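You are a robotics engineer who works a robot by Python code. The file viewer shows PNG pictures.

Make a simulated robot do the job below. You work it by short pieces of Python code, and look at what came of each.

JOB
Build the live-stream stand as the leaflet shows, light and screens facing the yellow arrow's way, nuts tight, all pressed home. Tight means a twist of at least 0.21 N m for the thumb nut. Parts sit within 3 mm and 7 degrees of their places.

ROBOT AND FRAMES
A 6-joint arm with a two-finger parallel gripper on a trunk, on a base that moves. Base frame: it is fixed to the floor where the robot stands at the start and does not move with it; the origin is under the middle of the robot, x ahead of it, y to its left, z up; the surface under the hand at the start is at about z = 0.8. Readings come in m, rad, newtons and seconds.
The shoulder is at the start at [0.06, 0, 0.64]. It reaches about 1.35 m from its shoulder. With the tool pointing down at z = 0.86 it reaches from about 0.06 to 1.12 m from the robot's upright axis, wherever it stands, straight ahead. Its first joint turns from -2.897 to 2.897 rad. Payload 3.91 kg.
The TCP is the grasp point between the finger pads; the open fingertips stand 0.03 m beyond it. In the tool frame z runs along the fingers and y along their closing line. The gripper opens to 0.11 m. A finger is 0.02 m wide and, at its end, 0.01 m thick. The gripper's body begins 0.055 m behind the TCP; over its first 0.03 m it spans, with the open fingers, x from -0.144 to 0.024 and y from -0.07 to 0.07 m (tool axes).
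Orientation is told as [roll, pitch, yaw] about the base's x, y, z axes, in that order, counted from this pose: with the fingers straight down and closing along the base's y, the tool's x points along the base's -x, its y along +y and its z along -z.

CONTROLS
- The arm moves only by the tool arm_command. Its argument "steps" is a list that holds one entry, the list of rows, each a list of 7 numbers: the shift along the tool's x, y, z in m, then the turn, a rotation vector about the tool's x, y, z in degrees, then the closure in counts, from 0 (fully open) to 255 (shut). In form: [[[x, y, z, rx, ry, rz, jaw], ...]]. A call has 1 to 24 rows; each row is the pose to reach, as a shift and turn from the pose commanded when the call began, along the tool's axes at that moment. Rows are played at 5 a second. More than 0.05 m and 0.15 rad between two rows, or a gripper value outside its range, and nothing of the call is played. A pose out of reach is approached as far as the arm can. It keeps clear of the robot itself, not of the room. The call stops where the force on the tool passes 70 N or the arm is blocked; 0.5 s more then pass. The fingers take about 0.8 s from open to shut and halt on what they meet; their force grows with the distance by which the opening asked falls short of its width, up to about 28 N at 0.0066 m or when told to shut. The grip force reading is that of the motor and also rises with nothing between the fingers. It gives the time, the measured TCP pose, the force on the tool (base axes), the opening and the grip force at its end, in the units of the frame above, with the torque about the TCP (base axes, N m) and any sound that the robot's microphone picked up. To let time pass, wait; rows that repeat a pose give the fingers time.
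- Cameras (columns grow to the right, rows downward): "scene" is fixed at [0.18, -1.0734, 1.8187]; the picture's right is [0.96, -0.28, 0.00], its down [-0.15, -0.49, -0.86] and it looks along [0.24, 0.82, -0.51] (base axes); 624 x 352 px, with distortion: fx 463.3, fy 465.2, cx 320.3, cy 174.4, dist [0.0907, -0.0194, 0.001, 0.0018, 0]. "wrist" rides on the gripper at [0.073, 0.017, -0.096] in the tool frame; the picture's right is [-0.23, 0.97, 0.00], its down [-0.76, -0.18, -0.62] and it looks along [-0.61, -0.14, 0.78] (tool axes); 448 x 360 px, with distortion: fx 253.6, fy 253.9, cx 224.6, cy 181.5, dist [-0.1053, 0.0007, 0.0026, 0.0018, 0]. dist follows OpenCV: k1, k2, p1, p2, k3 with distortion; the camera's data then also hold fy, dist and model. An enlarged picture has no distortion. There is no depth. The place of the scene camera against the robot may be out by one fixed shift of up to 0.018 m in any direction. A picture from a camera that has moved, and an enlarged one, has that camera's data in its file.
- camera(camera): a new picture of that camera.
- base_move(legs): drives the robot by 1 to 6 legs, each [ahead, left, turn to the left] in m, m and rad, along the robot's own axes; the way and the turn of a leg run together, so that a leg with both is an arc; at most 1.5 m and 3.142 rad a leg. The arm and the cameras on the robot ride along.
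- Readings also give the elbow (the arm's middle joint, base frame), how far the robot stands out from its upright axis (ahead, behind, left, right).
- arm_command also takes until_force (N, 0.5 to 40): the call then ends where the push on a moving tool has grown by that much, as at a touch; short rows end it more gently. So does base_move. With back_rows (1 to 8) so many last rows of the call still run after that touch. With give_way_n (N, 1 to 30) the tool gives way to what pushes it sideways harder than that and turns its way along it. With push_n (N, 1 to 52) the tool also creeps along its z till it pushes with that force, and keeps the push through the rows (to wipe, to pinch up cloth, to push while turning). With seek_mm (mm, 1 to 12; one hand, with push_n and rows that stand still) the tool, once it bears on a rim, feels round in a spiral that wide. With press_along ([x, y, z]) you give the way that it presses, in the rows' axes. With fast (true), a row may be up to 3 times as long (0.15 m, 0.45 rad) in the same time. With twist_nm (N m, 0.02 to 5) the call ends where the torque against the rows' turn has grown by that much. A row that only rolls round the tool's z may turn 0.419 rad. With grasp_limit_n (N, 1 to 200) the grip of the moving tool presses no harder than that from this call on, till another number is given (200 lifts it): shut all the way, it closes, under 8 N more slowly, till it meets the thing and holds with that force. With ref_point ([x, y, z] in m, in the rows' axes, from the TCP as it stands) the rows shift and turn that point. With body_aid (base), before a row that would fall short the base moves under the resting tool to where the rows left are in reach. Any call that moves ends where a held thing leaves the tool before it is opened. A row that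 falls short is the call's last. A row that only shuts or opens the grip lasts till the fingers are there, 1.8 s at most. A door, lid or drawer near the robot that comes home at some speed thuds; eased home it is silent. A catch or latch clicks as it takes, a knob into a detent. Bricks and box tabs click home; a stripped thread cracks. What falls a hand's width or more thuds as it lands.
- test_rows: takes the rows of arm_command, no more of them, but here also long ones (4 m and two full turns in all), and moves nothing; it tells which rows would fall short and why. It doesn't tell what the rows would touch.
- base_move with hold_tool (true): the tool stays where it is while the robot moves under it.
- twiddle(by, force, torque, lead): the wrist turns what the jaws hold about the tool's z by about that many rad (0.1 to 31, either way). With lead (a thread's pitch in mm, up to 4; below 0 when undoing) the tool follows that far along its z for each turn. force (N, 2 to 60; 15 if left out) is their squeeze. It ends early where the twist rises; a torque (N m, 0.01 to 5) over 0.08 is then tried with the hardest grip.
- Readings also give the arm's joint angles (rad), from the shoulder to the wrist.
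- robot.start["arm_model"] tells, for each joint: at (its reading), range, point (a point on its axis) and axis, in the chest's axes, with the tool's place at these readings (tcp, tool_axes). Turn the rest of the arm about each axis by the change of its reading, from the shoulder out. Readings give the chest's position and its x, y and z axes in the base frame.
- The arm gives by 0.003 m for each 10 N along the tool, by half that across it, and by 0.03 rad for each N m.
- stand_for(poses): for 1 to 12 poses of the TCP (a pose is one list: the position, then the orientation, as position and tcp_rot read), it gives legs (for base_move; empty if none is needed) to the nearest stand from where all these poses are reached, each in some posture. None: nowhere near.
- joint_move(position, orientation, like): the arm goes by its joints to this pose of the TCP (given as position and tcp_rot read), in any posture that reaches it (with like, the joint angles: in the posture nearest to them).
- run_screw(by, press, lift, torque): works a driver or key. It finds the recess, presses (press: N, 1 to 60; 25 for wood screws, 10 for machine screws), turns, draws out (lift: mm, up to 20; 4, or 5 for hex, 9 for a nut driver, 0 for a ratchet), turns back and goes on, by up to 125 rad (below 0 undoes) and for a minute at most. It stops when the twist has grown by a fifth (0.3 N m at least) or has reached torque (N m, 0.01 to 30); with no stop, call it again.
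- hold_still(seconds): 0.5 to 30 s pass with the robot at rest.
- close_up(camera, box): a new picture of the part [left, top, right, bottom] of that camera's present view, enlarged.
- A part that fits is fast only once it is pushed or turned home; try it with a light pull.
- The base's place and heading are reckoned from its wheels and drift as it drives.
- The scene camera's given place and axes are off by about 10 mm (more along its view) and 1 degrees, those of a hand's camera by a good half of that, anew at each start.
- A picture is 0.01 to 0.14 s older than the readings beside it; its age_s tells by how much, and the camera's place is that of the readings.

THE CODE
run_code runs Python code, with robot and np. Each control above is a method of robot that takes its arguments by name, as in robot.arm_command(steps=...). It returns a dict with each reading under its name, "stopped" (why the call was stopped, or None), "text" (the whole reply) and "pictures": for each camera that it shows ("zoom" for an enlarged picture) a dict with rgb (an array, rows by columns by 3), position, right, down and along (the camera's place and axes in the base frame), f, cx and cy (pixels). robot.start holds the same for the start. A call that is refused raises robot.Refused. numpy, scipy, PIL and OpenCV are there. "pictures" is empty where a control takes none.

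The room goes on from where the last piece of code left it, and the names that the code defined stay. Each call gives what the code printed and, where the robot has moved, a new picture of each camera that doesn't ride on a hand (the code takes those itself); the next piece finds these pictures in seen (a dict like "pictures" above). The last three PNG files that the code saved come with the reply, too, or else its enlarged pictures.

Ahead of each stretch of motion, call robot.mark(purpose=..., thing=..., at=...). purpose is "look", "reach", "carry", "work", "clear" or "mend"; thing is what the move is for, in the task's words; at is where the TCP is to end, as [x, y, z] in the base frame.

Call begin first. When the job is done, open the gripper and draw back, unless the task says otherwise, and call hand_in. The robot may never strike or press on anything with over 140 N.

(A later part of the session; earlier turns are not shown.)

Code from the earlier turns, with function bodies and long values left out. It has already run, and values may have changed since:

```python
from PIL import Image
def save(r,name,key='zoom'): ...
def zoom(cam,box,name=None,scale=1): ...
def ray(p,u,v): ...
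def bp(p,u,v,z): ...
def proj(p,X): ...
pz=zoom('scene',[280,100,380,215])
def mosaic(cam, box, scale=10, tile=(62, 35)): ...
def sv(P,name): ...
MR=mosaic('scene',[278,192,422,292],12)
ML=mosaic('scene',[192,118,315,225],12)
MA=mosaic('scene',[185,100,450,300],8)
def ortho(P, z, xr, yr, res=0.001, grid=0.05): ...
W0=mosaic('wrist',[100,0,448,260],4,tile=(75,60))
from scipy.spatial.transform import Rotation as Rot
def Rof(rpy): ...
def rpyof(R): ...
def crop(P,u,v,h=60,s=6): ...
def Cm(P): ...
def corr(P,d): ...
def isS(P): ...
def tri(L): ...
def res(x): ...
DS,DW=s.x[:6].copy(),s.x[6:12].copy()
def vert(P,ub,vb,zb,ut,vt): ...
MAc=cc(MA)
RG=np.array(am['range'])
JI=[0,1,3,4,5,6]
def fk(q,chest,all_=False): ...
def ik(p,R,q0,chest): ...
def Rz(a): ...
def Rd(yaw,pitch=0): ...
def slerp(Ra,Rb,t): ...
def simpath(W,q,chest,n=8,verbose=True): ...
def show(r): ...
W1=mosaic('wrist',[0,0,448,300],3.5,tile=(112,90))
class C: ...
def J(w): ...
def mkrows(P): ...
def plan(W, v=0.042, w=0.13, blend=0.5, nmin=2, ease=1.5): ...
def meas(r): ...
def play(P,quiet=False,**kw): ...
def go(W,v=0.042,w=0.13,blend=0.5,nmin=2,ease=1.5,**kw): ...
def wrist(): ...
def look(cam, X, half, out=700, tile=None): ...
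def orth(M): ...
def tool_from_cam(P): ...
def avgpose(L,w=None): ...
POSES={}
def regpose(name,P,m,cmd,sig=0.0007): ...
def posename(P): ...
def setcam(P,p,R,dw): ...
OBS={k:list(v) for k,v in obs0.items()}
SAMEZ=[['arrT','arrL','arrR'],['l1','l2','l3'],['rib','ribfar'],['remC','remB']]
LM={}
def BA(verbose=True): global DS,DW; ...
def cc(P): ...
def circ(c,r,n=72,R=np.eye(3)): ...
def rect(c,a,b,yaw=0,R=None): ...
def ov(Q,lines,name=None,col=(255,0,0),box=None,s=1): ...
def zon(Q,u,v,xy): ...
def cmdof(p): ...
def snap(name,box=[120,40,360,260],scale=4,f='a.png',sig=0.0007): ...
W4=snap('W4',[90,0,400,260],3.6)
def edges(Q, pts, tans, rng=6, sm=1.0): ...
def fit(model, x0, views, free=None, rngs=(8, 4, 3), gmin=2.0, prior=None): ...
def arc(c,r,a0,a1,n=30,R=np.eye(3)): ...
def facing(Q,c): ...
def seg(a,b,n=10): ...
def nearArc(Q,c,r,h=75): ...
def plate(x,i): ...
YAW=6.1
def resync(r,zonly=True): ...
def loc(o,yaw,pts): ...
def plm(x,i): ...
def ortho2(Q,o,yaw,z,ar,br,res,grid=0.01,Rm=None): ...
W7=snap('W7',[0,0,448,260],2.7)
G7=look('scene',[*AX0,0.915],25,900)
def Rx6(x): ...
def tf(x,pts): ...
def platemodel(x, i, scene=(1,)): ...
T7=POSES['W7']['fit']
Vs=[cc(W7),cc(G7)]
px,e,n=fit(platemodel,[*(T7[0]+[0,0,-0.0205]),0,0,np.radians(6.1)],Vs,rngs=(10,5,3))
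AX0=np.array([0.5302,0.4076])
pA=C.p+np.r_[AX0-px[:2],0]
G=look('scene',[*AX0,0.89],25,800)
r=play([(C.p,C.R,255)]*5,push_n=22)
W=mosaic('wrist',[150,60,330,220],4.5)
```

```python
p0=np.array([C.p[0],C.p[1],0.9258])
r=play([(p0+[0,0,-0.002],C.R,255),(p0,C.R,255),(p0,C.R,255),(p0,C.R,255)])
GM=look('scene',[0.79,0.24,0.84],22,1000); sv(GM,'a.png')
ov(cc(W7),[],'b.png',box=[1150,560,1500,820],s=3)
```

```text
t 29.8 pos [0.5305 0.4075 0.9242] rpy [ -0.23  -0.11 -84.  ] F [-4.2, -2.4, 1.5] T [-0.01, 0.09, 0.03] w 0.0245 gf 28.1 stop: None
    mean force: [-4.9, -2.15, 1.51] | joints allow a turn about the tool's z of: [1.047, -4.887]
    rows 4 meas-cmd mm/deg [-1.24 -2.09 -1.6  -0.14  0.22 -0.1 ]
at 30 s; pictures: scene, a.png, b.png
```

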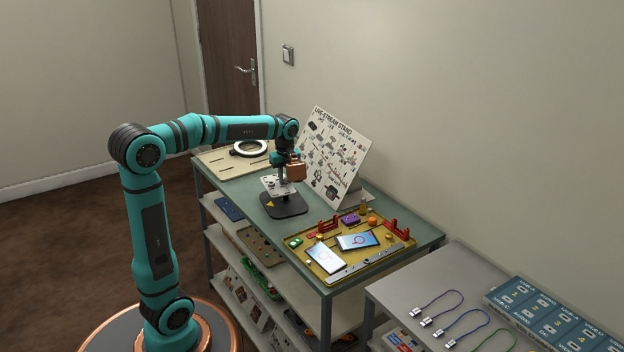

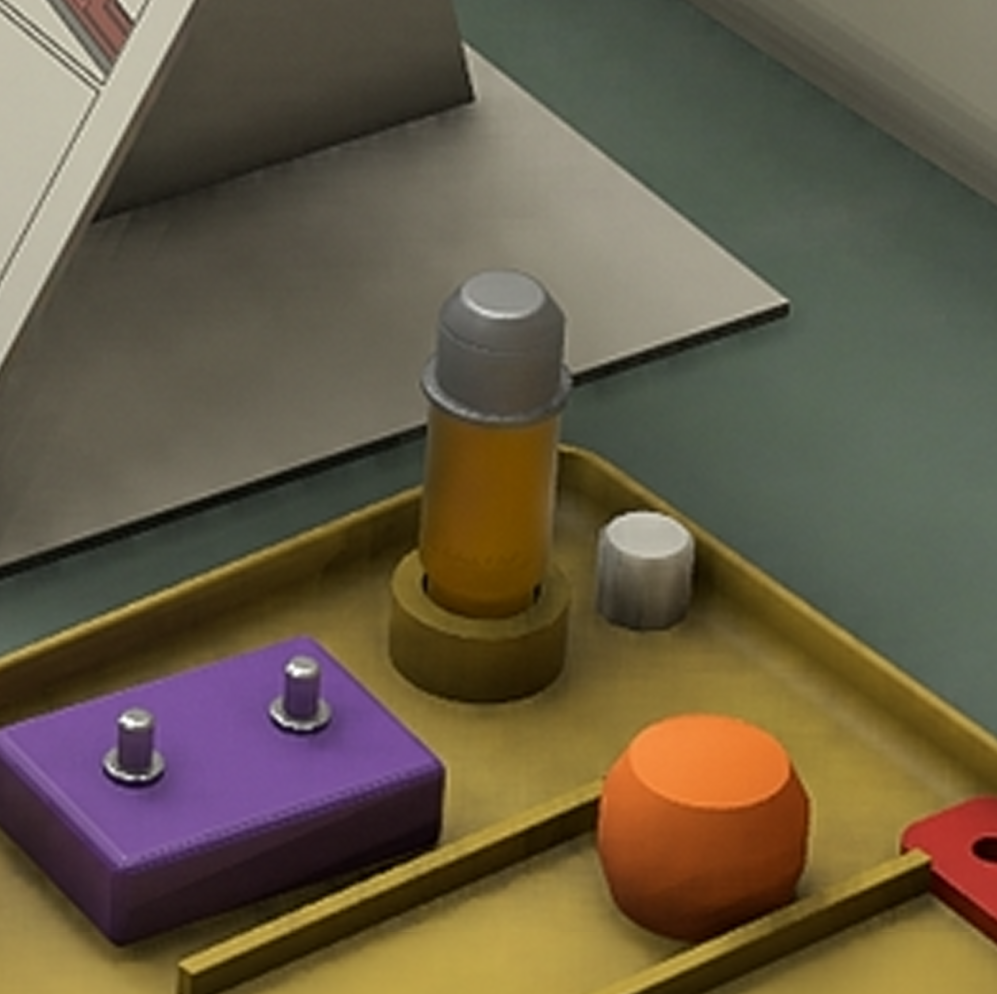

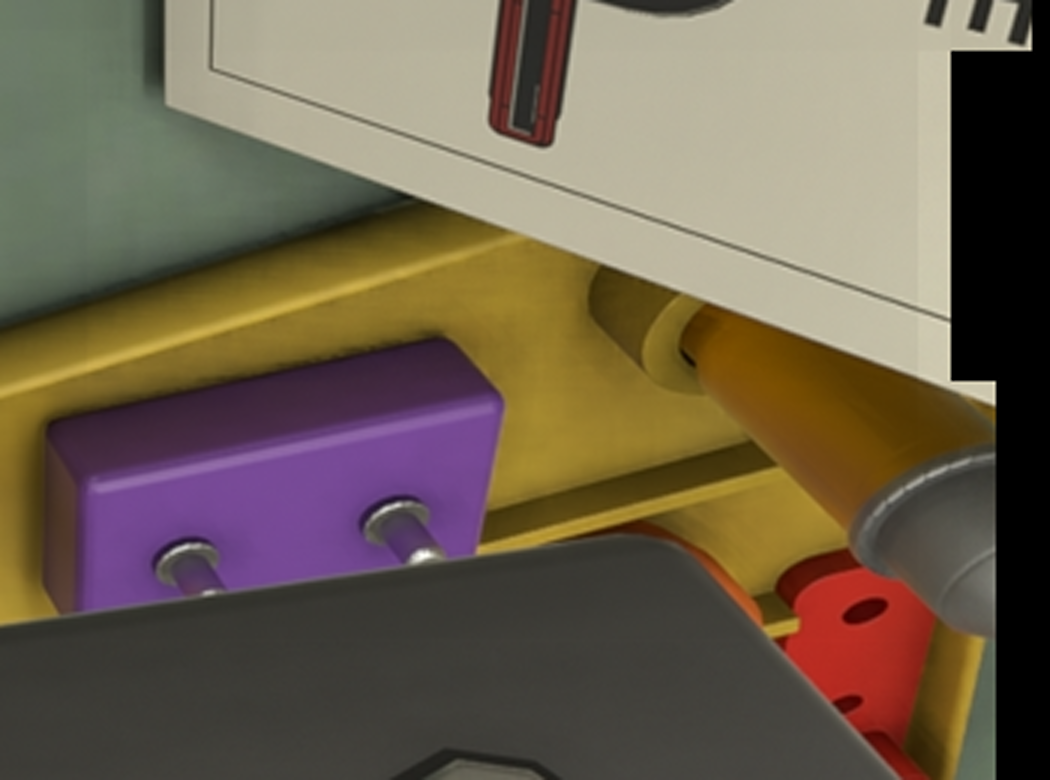

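```python
p0=C.p+[0,0,0.0022]
r=play([(p0,C.R,255)]*3)
resync(r); print(C.p)
pzc=cc(pz); Rr=cc(MR); Gm=cc(GM)
BR=tri([(Rr,697,230),(cc(W7),1205,595),(cc(W4),307,841)]); BL=tri([(cc(ML),1121,557),(cc(W1),1222,896)]); print(BL,BR)
e1=(BR-BL); e1[2]=0; e1/=np.linalg.norm(e1); dep=np.array([-e1[1],e1[0],0]); up=dep*0.5+np.array([0,0,0.866])
print('leaflet yaw',np.degrees(np.arctan2(dep[1],dep[0])))
OB={}
def box(name,c,R,h): OB[name]=(np.array(c,float),np.array(R),np.array(h,float))
box('leaflet',(BL+BR)/2+up*0.15-np.cross(e1,up)*0.002,np.stack([e1,up,np.cross(e1,up)],1),[np.linalg.norm(BR-BL)/2,0.152,0.003])
print('prop corner',bp(Gm,473,97,0.803),(bp(Gm,473,97,0.803)-BR)@e1,(bp(Gm,473,97,0.803)-BR)@dep)
tb=bp(cc(MA),*proj(MAc,[1.012,0.05,0.815])[0],0.8); print('table back corner',tb)
box('wall',tb+Rz(np.radians(17.8))@[0.03+0.05,0.5,0.5],Rz(np.radians(17.8)),[0.05,2,1.5])
box('table',[0.6,0.45,0.79],Rz(np.radians(17.8)),[0.3,0.6,0.014])
Vs=[Gm]
hold,e,n=fit(lambda x,i:[nearArc(Vs[i],x[:3],x[3],75)],[*bp(Gm,478,652,0.804),0.014],Vs,free=[0,1,3]); print('holder',hold,e)
print('mic top',zon(Gm,504,294,hold),'band',zon(Gm,497,380,hold),'head cyl top',zon(Gm,502,320,hold),'holder top',zon(Gm,480,588,hold),'body low',zon(Gm,484,565,hold))
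print('lateral',(hold[:3]-BR)@e1,'depth',(hold[:3]-BR)@dep)
k1=bp(Gm,643,605,0.804); print('knob1',k1,zon(Gm,648,535,k1),(k1-BR)@e1,(k1-BR)@dep)
c2=[bp(Rr,1282,367,0.8085),bp(Rr,1342,412,0.8085)]; print('cradle2 holes',c2)
c1=[bp(Rr,385,516,0.8085),bp(Rr,463,484,0.8085)]; print('cradle1 holes',c1)
b_=bp(Rr,1532,588,0.804); print(b_,zon(Rr,1540,453,b_))
```

```text
t 30.5 pos [0.5305 0.4076 0.9242] rpy [ -0.34  -0.23 -84.  ] F [-4.7, -3.2, -5.9] T [-0.03, 0.02, -0.02] w 0.0245 gf 27.9 stop: None
    mean force: [-4.72, -3.1, -4.97] | joints allow a turn about the tool's z of: [1.047, -4.887]
    rows 3 meas-cmd mm/deg [-1.24 -1.99 -3.8  -0.26  0.32 -0.1 ]
[0.5317 0.4096 0.926 ]
[0.6061 0.701  0.8042] [0.7003 0.2905 0.8045]
leaflet yaw 12.921342980860786
prop corner [0.8579 0.4114 0.803 ] -0.08264349660613143 0.18064278748497534
table back corner [1.0313 0.0519 0.8   ]
holder [0.7905 0.2459 0.804  0.0148] 0.23201174059945973
mic top [0.7907 0.2458 0.8766] band [0.7907 0.2459 0.8595] head cyl top [0.7907 0.2458 0.8714] holder top [0.7905 0.246  0.8174] body low [0.7908 0.2458 0.8221]
lateral 0.06360476971439832 depth 0.07795871051214072
knob1 [0.8233 0.2509 0.804 ] [0.8232 0.251  0.8184] 0.06604134973585478 0.11103836765205227
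cradle2 holes [array([0.8481, 0.1634, 0.8085]), array([0.856 , 0.1368, 0.8085])]
cradle1 holes [array([0.5597, 0.1717, 0.8085]), array([0.5866, 0.1798, 0.8085])]
[0.8758 0.0472 0.804 ] [0.8732 0.0488 0.8531]
at 31 s; pictures: scene
```

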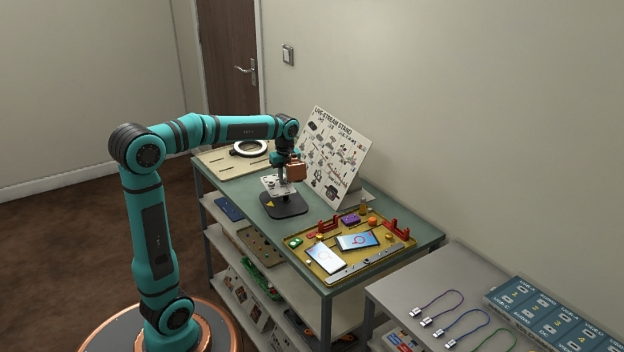

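```python
Rr=cc(MR)
Image.fromarray(ortho2(Rr,[0,0],0,0.816,(0.44,0.91),(-0.11,0.31),0.00035,grid=0.02)).save('a.png')
def boxpts(x,y,z,step=0.008):
    g=[np.linspace(a,b,max(2,int(np.ceil((b-a)/step))+1)) for a,b in (x,y,z)]
    X=np.stack(np.meshgrid(*g,indexing='ij'),-1); m=np.ones(X.shape[:3],bool); m[1:-1,1:-1,1:-1]=False
    return X[m]
def cylpts(r,z0,z1): return np.vstack([circ([0,0,z],r,20) for z in np.linspace(z0,z1,6)])
def gripper(w):
    G={'body':np.vstack([boxpts((-.024,.024),(-.056,.056),(-.11,-.055)),boxpts((-.045,-.024),(-.03,.03),(-.11,-.06)),cylpts(0.042,-0.11,-0.17)]),
       'housing':np.vstack([boxpts((-.144,-.09),(-.036,.036),(-.125,-.055)),boxpts((-.1,-.03),(-.015,.015),(-.15,-.125))]),
       'cam':boxpts((.06,.086),(.004,.03),(-.109,-.083)),'wrist':cylpts(0.068,-0.16,-0.25)}
    f=np.vstack([boxpts((-.01,.01),(w/2,w/2+.01),(0.012,.03),0.004),boxpts((-.011,.011),(w/2,w/2+.016),(-.055,0.012),0.005)])
    G['fingers']=np.vstack([f,f*[1,-1,1]]); return G
def clear(P,extra=None,skip=(),thr=0.02):
    best={}
    for k,(p,R,j) in enumerate(P):
        G=gripper(0.11*(1-j/255) if extra is None or 'w' not in extra else extra['w'])
        if extra and 'held' in extra: G['held']=extra['held']
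        for gn,g in G.items():
            X=g@R.T+p+C.off
            for n,(c,Rb,h) in OB.items():
                if n in skip: continue
                q=np.abs((X-c)@Rb)-h; d=(np.linalg.norm(np.maximum(q,0),axis=1)+np.minimum(q.max(1),0)).min()
                if d<best.get((gn,n),(9,))[0]: best[(gn,n)]=(d,k)
    print('rows',len(P),'clear:',{f'{a}-{b}':(round(d*1000),k) for (a,b),(d,k) in best.items() if d<thr})
    ch=(np.array(C.last['chest position']),np.eye(3)); q=np.array(C.last['joint angles']); mx=0; me=0; mg=9
    for p,R,j in P:
        q2,e=ik(p+C.off,R,q,ch); mx=max(mx,np.abs(q2-q).max()); me=max(me,e); q=q2; mg=min(mg,np.min(np.minimum(q-RG[:,0],RG[:,1]-q)[JI]))
    print('   end q',np.round(q[JI],2),'max step %.2f err %.4f margin %.2f'%(mx,me,mg))
def ybox(name,c,yaw,size,z0,z1): box(name,[c[0],c[1],(z0+z1)/2],Rz(np.radians(yaw)),[size[0]/2,size[1]/2,(z1-z0)/2])
def st_(a,b,z=0): return np.array([AX0[0],AX0[1],z])+Rz(np.radians(YAW))@[a,b,0]
ybox('mic0',hold,18,(0.024,0.024),0.8,0.877)
ybox('cradle2',[0.868,0.088],17,(0.02,0.085),0.8,0.854); ybox('cradle1',[0.635,0.195],17,(0.085,0.02),0.8,0.854)
ybox('plate',st_(-0.031,0),YAW,(0.098,0.156),0.89,0.894); ybox('black',AX0,YAW,(0.026,0.026),0.81,0.919)
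```

```text
at 31 s; pictures: a.png
```

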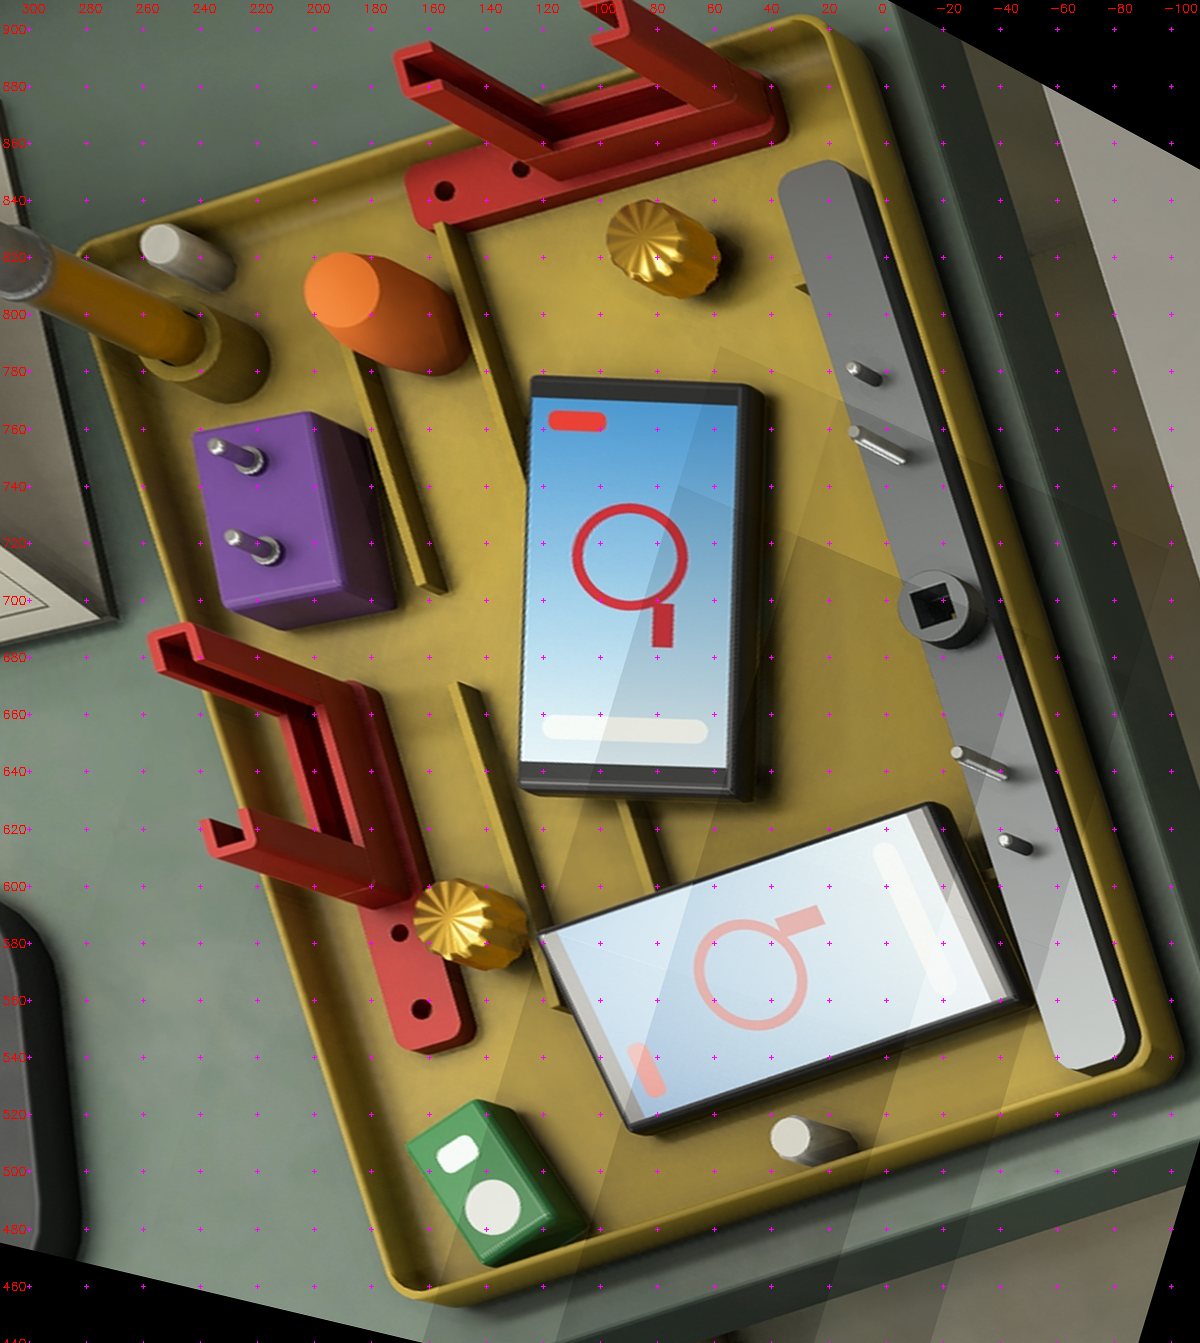

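```python
C.off=np.array([-0.0012,-0.0026,0.0])
p0=C.p.copy(); R_=C.R.copy()
robot.mark(purpose='clear',thing='accessory tray',at=[*AX0,0.965])
play([(p0+[0,0,-0.001],R_,J(0.042))],quiet=True)
robot.mark(purpose='reach',thing='green remote',at=[0.497,0.143,0.836])
P=plan([(p0+[0,0,0.05],None,None),(cmdof([0.5,0.19,0.96]),Rd(-140),J(0.046)),(cmdof([0.497,0.143,0.875]),Rd(-146),None)],blend=0.6)
clear(P[1:])
r=play(P)
W8=snap('W8',[40,0,420,260],3.0)
GS=look('scene',st_(-0.03,0,0.89),25,900); sv(GS,'b.png')
```

```text
rows 12 clear: {'fingers-black': (18, 0)}
   end q [ 0.01 -0.22  2.15 -0.    1.21  2.53] max step 0.08 err 0.0000 margin 0.42
t 35.4 pos [0.499  0.1463 0.8763] rpy [   0.06   -0.06 -146.16] F [-0.1, -0.3, -0.2] T [0.03, 0.0, 0.03] w 0.0456 gf 0.2 stop: None
    joints allow a turn about the tool's z of: [0.349, -5.411]
    rows 13 meas-cmd mm/deg [ 0.8   0.7   1.3  -0.08  0.02 -0.16]
W8 cam-cmd [-0.4  0.7  0.8] [-0.03  0.16 -0.34]
at 35 s; pictures: scene, a.png, b.png
```

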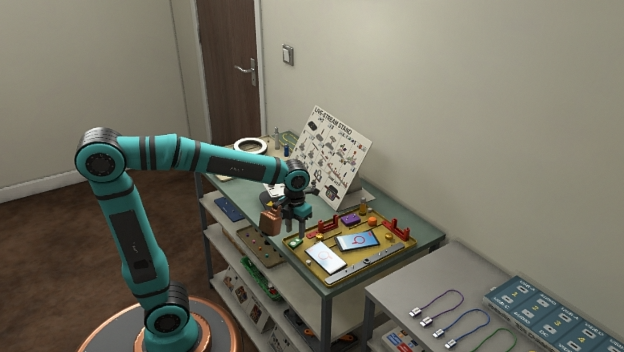

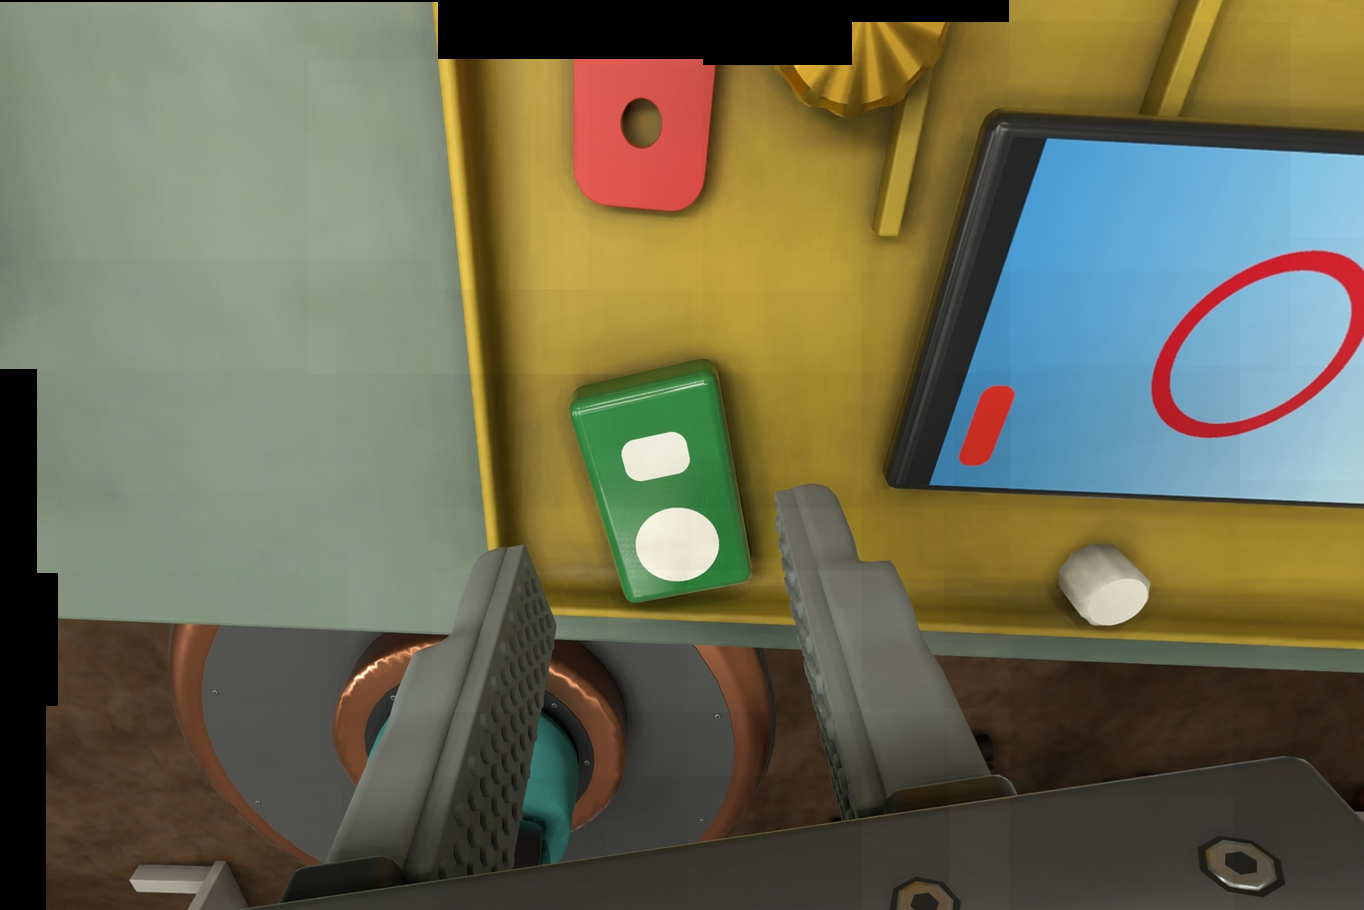

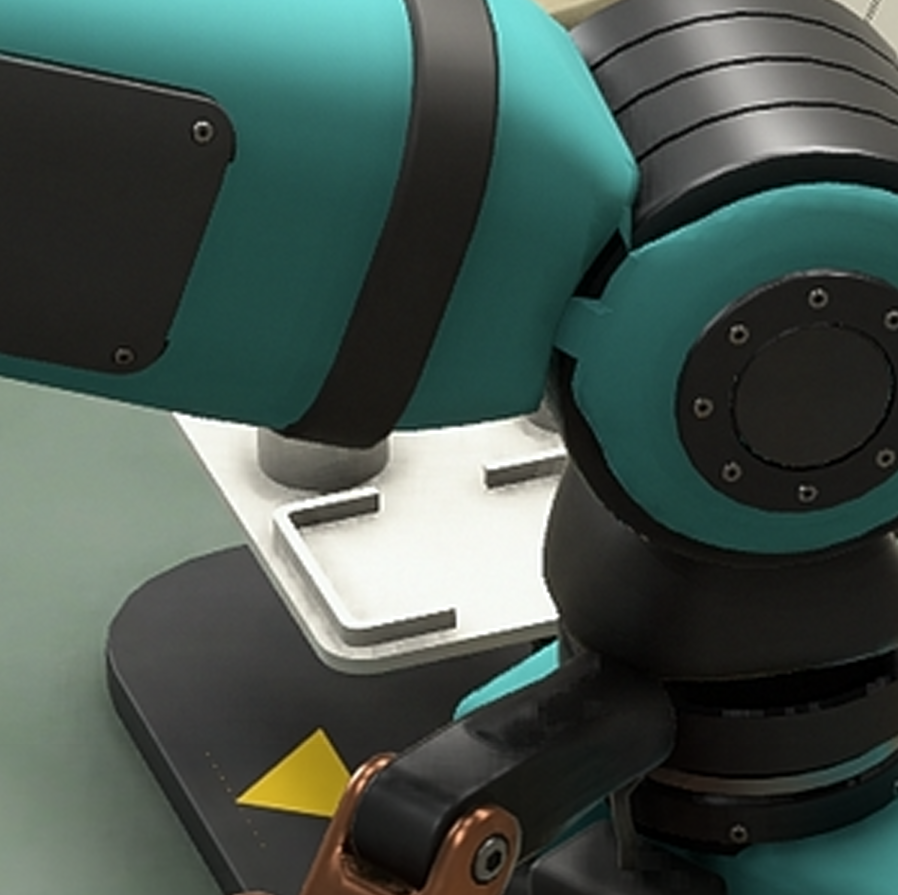

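```python
OBS['remC']+=[(W8,677,544)]; OBS['remB']+=[(W8,655.5,456)]; OBS['cr1h']+=[(W8,641.5,123)]
OBS['kn2']=[(MR,364,825),(W8,1117,601)]; OBS['ph2tag']=[(MR,394,694),(W8,986,425),(W1,262,987)]
BA(False); print(DS,DW)
for n in ['remC','remB','cr1h','kn2','ph2tag']: print(n,LM[n])
T8=POSES['W8']['fit']; print(T8[0]-C.p,np.degrees(rpyof(T8[1])))
Image.fromarray(ortho2(cc(W8),[0.497,0.143],np.radians(-146),LM['remC'][2],(-0.04,0.04),(-0.05,0.05),0.0001,grid=0.005)).save('a.png')
```

```text
[-0.0002 -0.0033 -0.0209  0.0096  0.0273 -0.0025] [ 0.0003 -0.0006  0.0001  0.0106  0.0042 -0.002 ]
remC [0.4877 0.1378 0.8162]
remB [0.5063 0.15   0.8162]
cr1h [0.5599 0.1727 0.8079]
kn2 [0.5117 0.0318 0.8172]
ph2tag [0.5367 0.0864 0.8139]
[0.0002 0.0006 0.0011] [  -0.0028   -0.1078 -146.2652]
at 35 s; pictures: a.png
```

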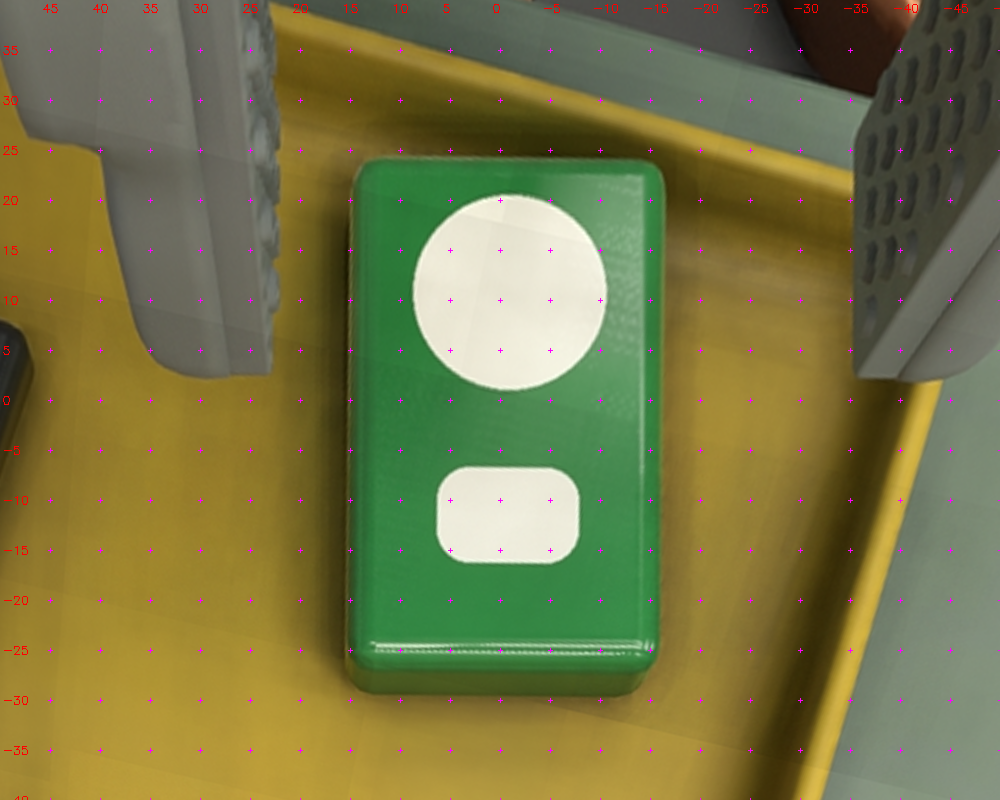

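```python
C.off=T8[0]-C.p
rc=np.array([0.497,0.143,0])+Rz(np.radians(-146))@[-0.0008,-0.0009,0]
tg=cmdof([rc[0],rc[1],0.8368]); R_=Rd(-146.3)
r=play(plan([(tg+[0,0,0.02],R_,J(0.043)),(tg,None,None)],v=0.02)+[(tg,R_,255)])
W9=snap('W9',[120,0,380,220],3.5)
```

```text
t 37.4 pos [0.4962 0.1424 0.8379] rpy [  -0.06   -0.23 -146.16] F [-0.7, -0.6, -0.7] T [-0.04, -0.01, -0.02] w 0.0311 gf 27.6 stop: None
    joints allow a turn about the tool's z of: [0.349, -5.411]
    rows 5 meas-cmd mm/deg [-0.8  -1.17  2.17 -0.08  0.22  0.14]
W9 cam-cmd [-0.9 -0.4  1.8] [ 0.    0.4  -0.02]
at 37 s; pictures: scene, a.png
```

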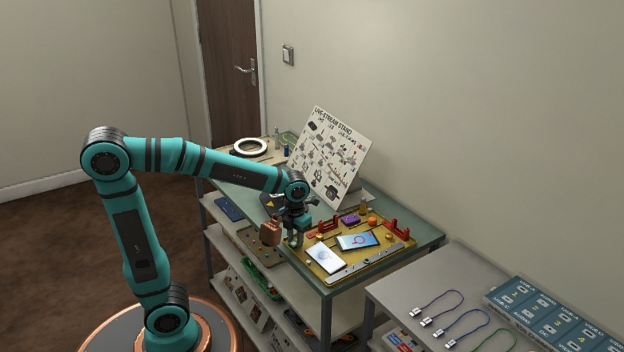

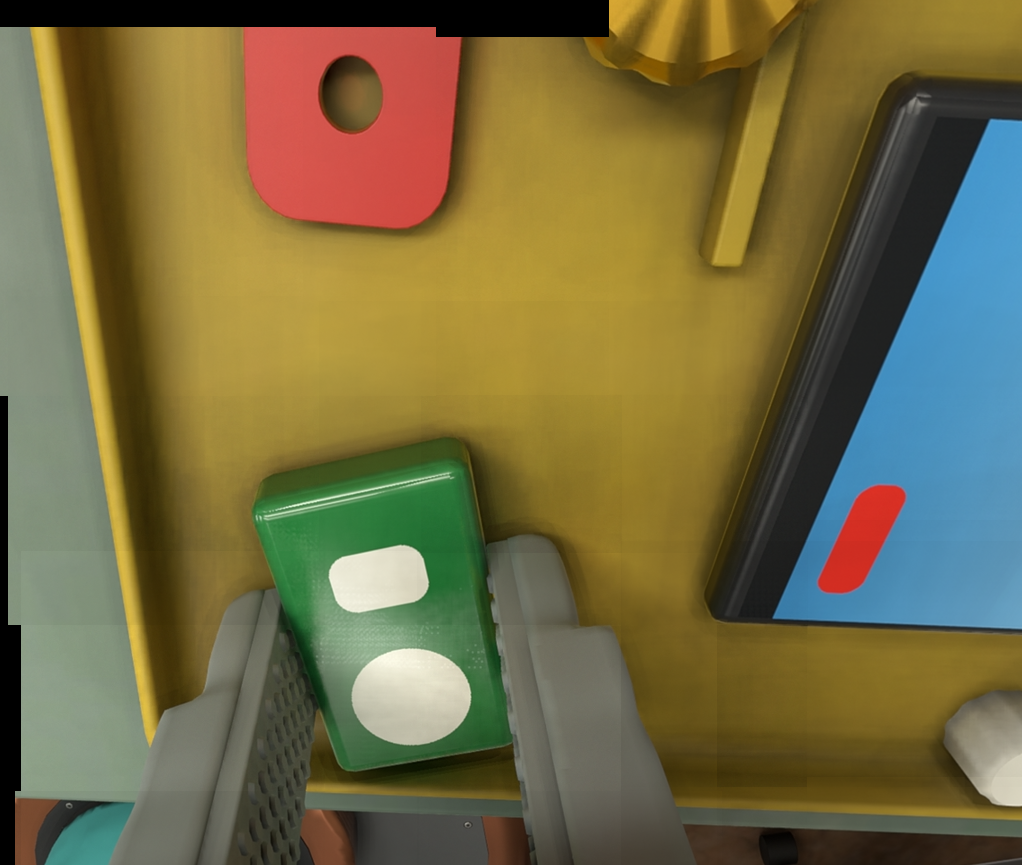

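```python
C.off=np.array([-0.0005,-0.0005,0.001])
pk=st_(-0.042,0.048)
robot.mark(purpose='carry',thing='green remote',at=[pk[0],pk[1],0.93])
p0=C.p.copy()
P=plan([(p0+[0,0,0.04],None,None),(cmdof([0.485,0.24,0.975]),Rd(-80),None),(cmdof([pk[0],pk[1]-0.01,0.98]),Rd(2),None),(cmdof([pk[0],pk[1],0.952]),Rd(YAW),None)],blend=0.6,w=0.146,ease=1.3)
clear(P,extra={'w':0.032,'held':boxpts((-.026,.026),(-.016,.016),(0.021,0.036))})
r=play(P)
W10=snap('W10',[60,0,400,260],3.4)
G10=look('scene',st_(-0.03,0,0.9),25,900); sv(G10,'b.png')
```

```text
rows 21 clear: {'fingers-table': (18, 0), 'held-table': (12, 0), 'held-black': (15, 19)}
   end q [-0.61 -0.1   1.9  -0.    1.35  0.5 ] max step 0.12 err 0.0000 margin 0.39
t 42.2 pos [0.4816 0.4506 0.951 ] rpy [ 0.11 -0.11  5.79] F [0.1, 0.5, 0.1] T [0.01, -0.02, -0.02] w 0.0311 gf 28.6 stop: None
    joints allow a turn about the tool's z of: [2.443, -3.491]
    rows 21 meas-cmd mm/deg [-2.24 -0.77  0.    0.13 -0.1  -0.31]
W10 cam-cmd [-0.5 -0.7 -0.8] [ 0.09 -0.04 -0.26]
at 42 s; pictures: scene, a.png, b.png
```

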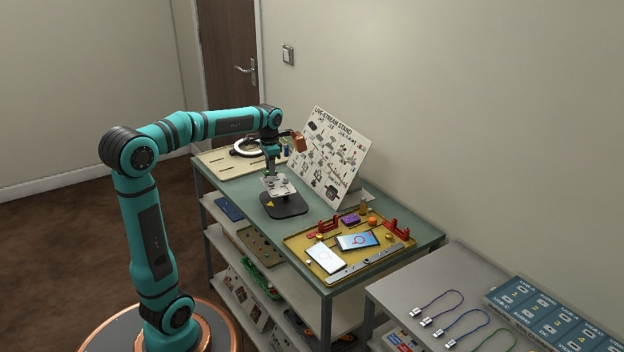

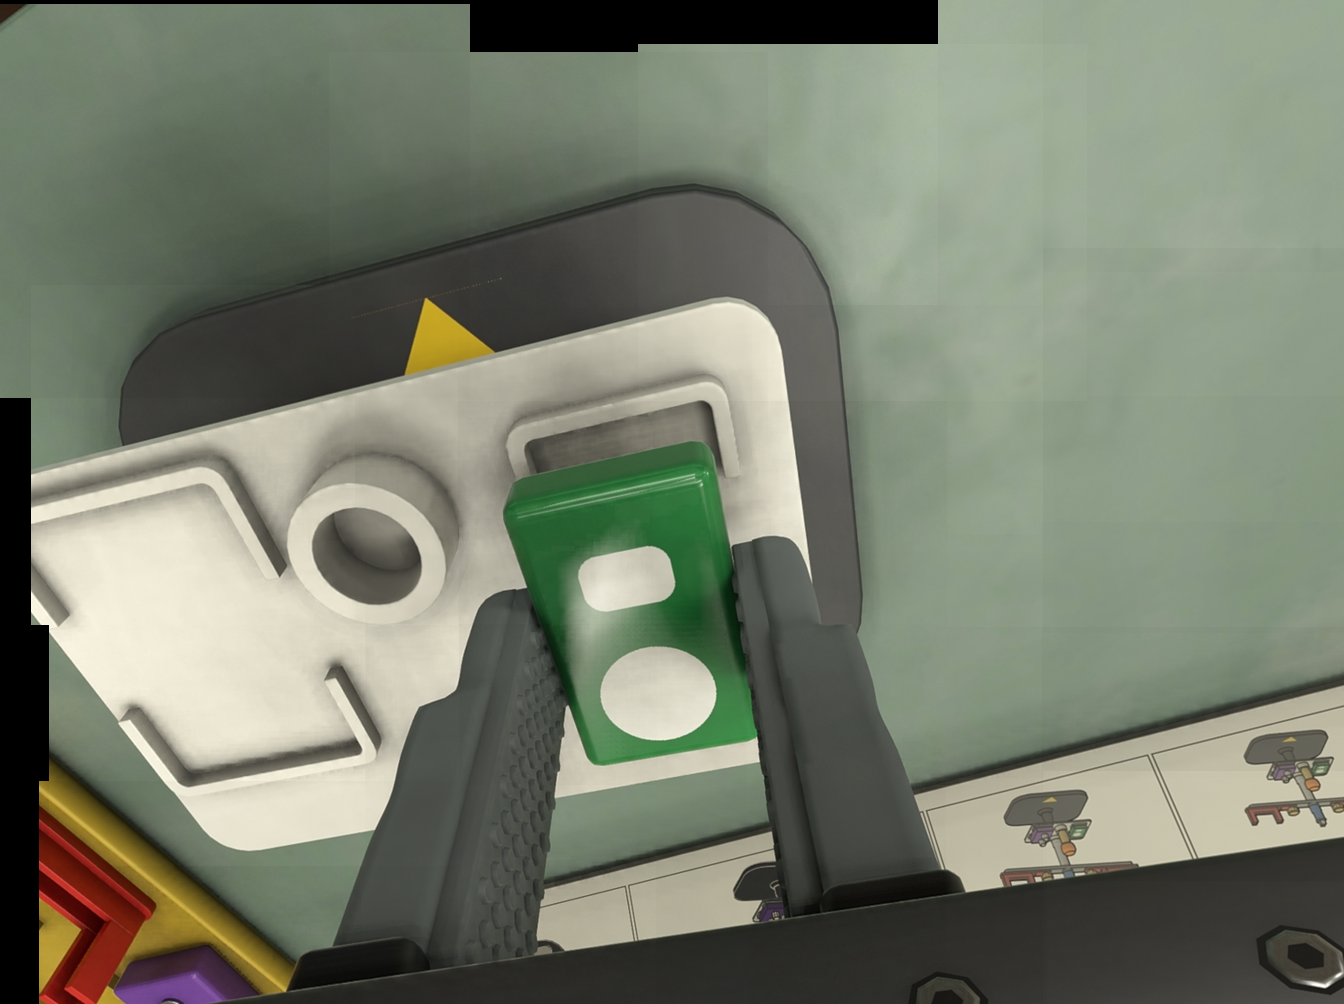

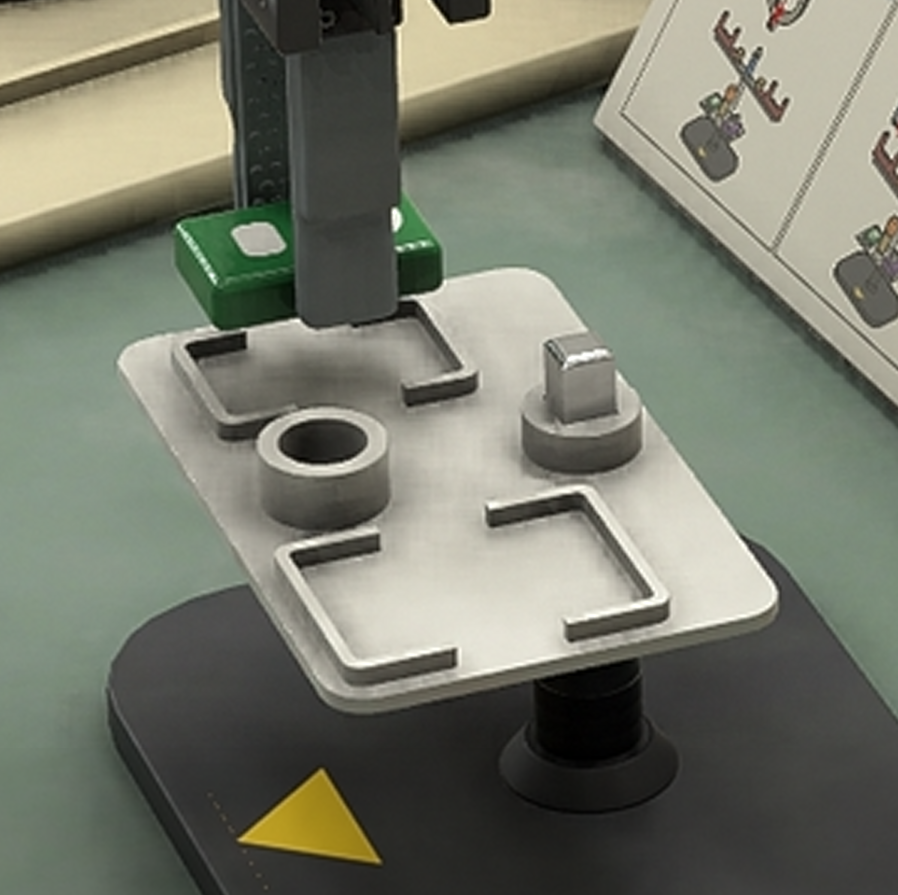

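```python
OBS['arrT']+=[(W10,426,297),(G10,237,840)]; OBS['l1']+=[(W10,1151,755),(G10,774,254)]; OBS['l2']+=[(W10,926,811)]; OBS['l4']+=[(W10,626,886)]
OBS['micS']=[(W10,366.5,555),(G10,323,440)]
BA(False); print(DS,DW,LM['micS'],LM['spig'],LM['arrT'])
T=POSES['W10']['fit']; print(T[0]-C.p,np.degrees(rpyof(T[1])))
Vs=[cc(W10),cc(G10)]
def pm(x,i):
    L=[arc([-0.058,0,0.004],0.0095,0,360,40)]; z=-0.006
    if i==0: L+=[seg([-0.07,0.0777,-0.01],[-0.03,0.0777,-0.01],15),seg([0.018,-0.06,-0.01],[0.018,-0.035,-0.01],15),seg([-0.0688,0.034,z],[-0.0688,0.061,z],12),seg([-0.067,0.0648,z],[-0.056,0.0648,z],8)]
    else: L+=[seg([0.018,-0.065,-0.01],[0.018,-0.03,-0.01],15),seg([0.018,0.06,-0.01],[0.018,0.04,-0.01],15),arc([0,0,0],0.013,180,330,15)]
    return [tf(x,l) for l in L]
PX,e,n=fit(pm,[*AX0,0.904,0,0,np.radians(YAW)],Vs,free=[0,1,2,5],rngs=(8,4,2.5)); print('plate',PX[:3],np.degrees(PX[3:]),e)
def rm(x,i):
    L=[arc([0.0117,0,0],0.0097,0,360,40)] if i==0 else []
    L+=[seg([-0.0106+s*0.0048,-0.004,0],[-0.0106+s*0.0048,0.004,0],6) for s in(-1,1)]+[seg([-0.0126,s*0.0072,0],[-0.0086,s*0.0072,0],5) for s in(-1,1)]
    if i==0: L+=[seg([-0.02,0.016,-0.002],[-0.008,0.016,-0.002],8),seg([-0.02,-0.016,-0.002],[-0.008,-0.016,-0.002],8)]
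    return [tf(x,l) for l in L]
rx,e,n=fit(rm,[*(T[0]+[0,0,-0.0215]),0,0,np.radians(YAW)],Vs,free=[0,1,2,5],rngs=(10,5,2.5)); print('remote',rx[:3],np.degrees(rx[3:]),e)
pk=tf(PX,[[-0.042,0.048,-0.01]])[0]; print('pocket',pk,pk-rx[:3])
ov(Vs[0],pm(PX,0)+rm(rx,0),'a.png',box=[150,280,900,880],s=1.3); ov(Vs[1],pm(PX,1)+rm(rx,1),'b.png',box=[100,150,800,720],s=1.3)
```

```text
[-0.0009 -0.0017 -0.0207  0.0104  0.0276 -0.0026] [ 0.0004 -0.0005  0.0001  0.0111  0.0038 -0.002 ] [0.4723 0.4019 0.9077] [0.5299 0.4078 0.8334] [0.4495 0.3992 0.8115]
[-0.001  -0.0009  0.0001] [ 0.0928 -0.0692  5.8224]
plate [0.5303 0.4074 0.9036] [0.     0.     5.5709] 0.500467250416564
remote [0.4805 0.4503 0.9311] [0.    0.    5.246] 0.48284782565754847
pocket [0.4839 0.4511 0.8936] [ 0.0033  0.0008 -0.0375]
at 42 s; pictures: a.png, b.png
```

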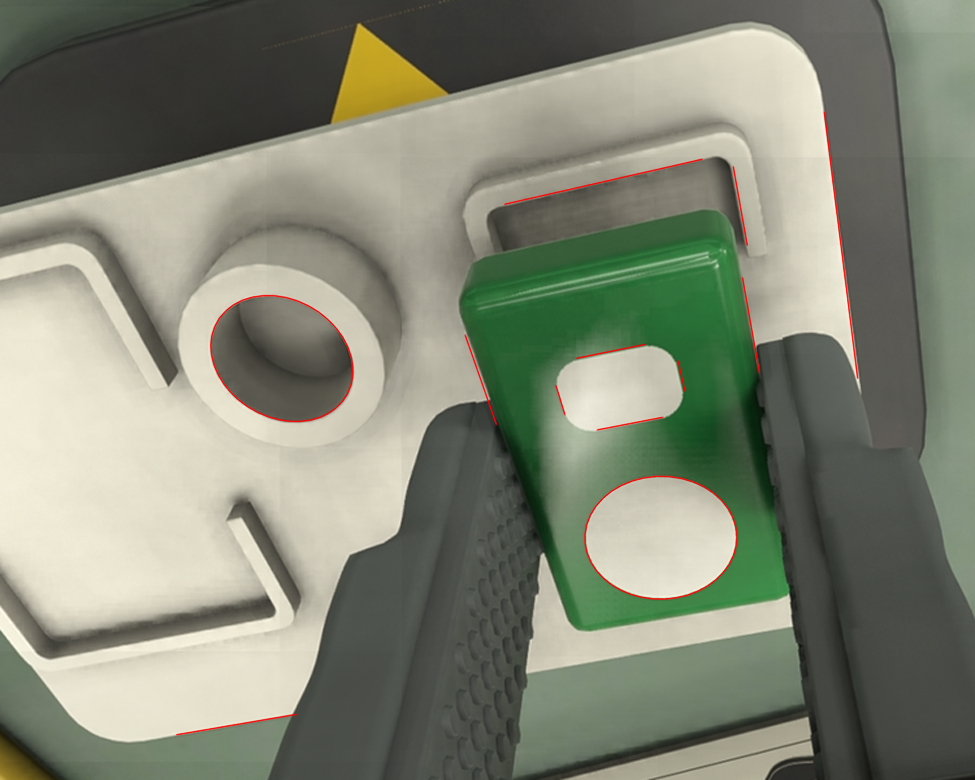

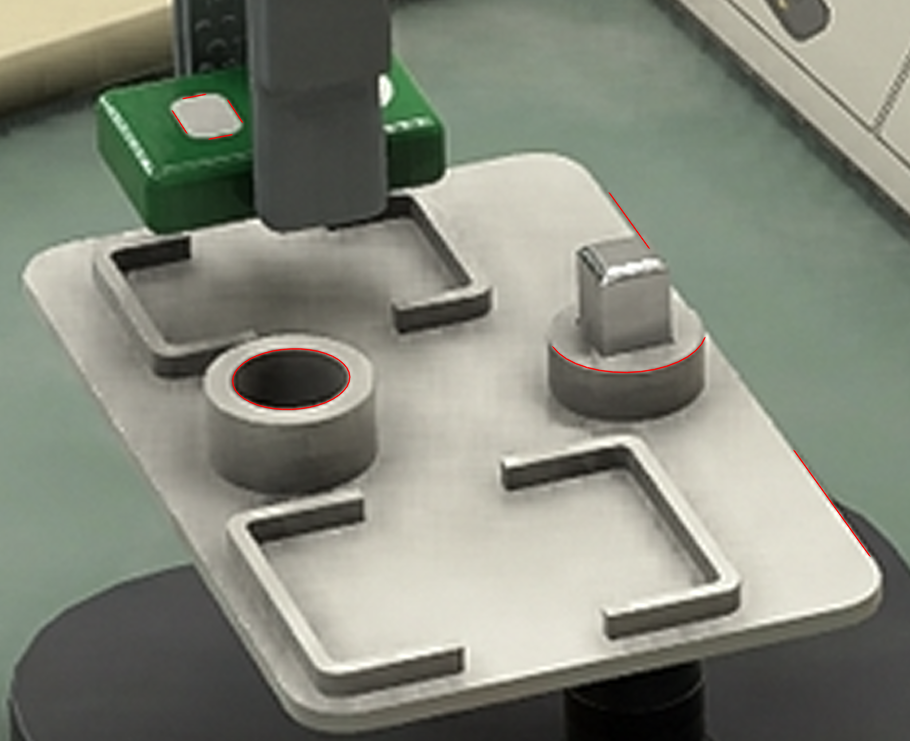

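```python
def rrect(a,b,r,z):
    L=[]
    for k,(sa,sb) in enumerate([(1,1),(-1,1),(-1,-1),(1,-1)]): L.append(arc([sa*(a/2-r),sb*(b/2-r),z],r,90*k,90*k+90,5))
    L=np.vstack(L); return np.vstack([L,L[:1]])
Ls=[tf(rx,rrect(0.052,0.032,0.002,z)) for z in(-0.002,-0.012)]+[tf(PX,rrect(0.0535,0.0335,0.001,-0.006)+[-0.042,0.048,0])]
ov(Vs[0],Ls,'a.png',box=[460,350,820,800],s=2.2); ov(Vs[1],Ls,'b.png',box=[150,180,500,450],s=3)
```

```text
at 42 s; pictures: a.png, b.png
```

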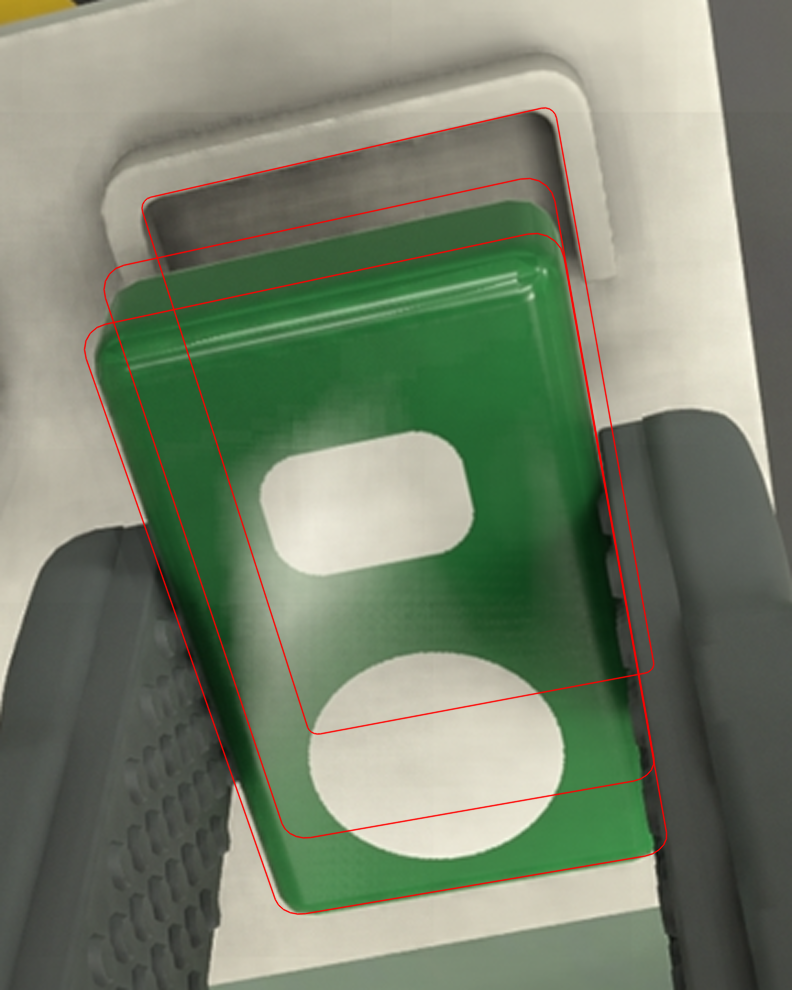

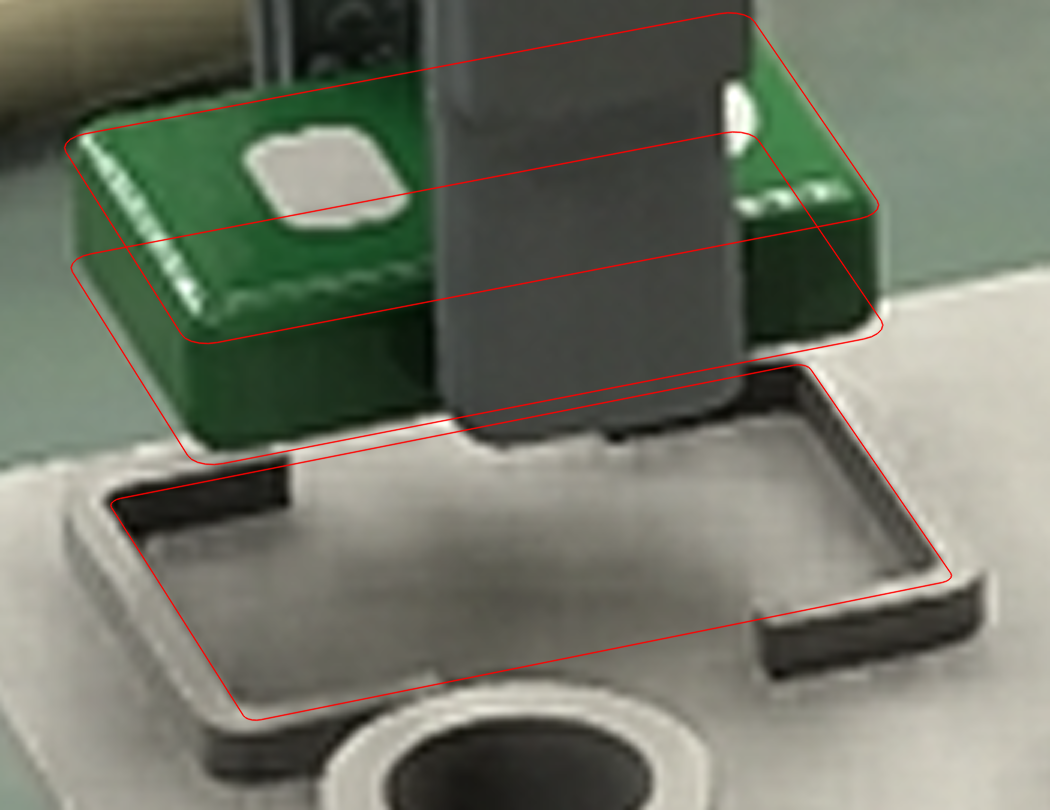

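```python
C.off=T[0]-C.p
pA=C.p+[0.003,0.0005,0]; R_=Rd(YAW+0.15)
def lower(pA,R_,dz0,dz1,force=8,step=0.005,**kw):
    n=int(np.ceil((dz0-dz1)/step)); 
    r=play([(pA+[0,0,z],R_,255) for z in np.linspace(dz0,dz1,n+1)],until_force=force,**kw)
    if r['stopped']: print('   at',resync(r))
    return r
r=lower(pA,R_,-0.004,-0.032)
W=mosaic('wrist',[150,60,330,220],4.5); sv(W,'a.png')
G=look('scene',st_(-0.04,0.03,0.9),16,800); sv(G,'b.png')
```

```text
t 44.1 pos [0.4862 0.4512 0.9303] rpy [0.   0.06 6.42] F [0.0, -0.2, -0.1] T [0.0, -0.01, -0.01] w 0.0311 gf 28.5 stop: stopped in row 7: the force on the tool changed by as much as was asked; the commanded pose now lies on the row's line, as far along as the tool got
    joints allow a turn about the tool's z of: [2.443, -3.491] | stopped in row 7: the force on the tool changed by as much as was asked; the commanded pose now lies on the row's line, as far along as the tool got
    rows 7 meas-cmd mm/deg [-0.64 -0.67 11.3  -0.01  0.06  0.17]
   at [0.4867 0.4511 0.9308]
at 44 s; pictures: scene, a.png, b.png
```

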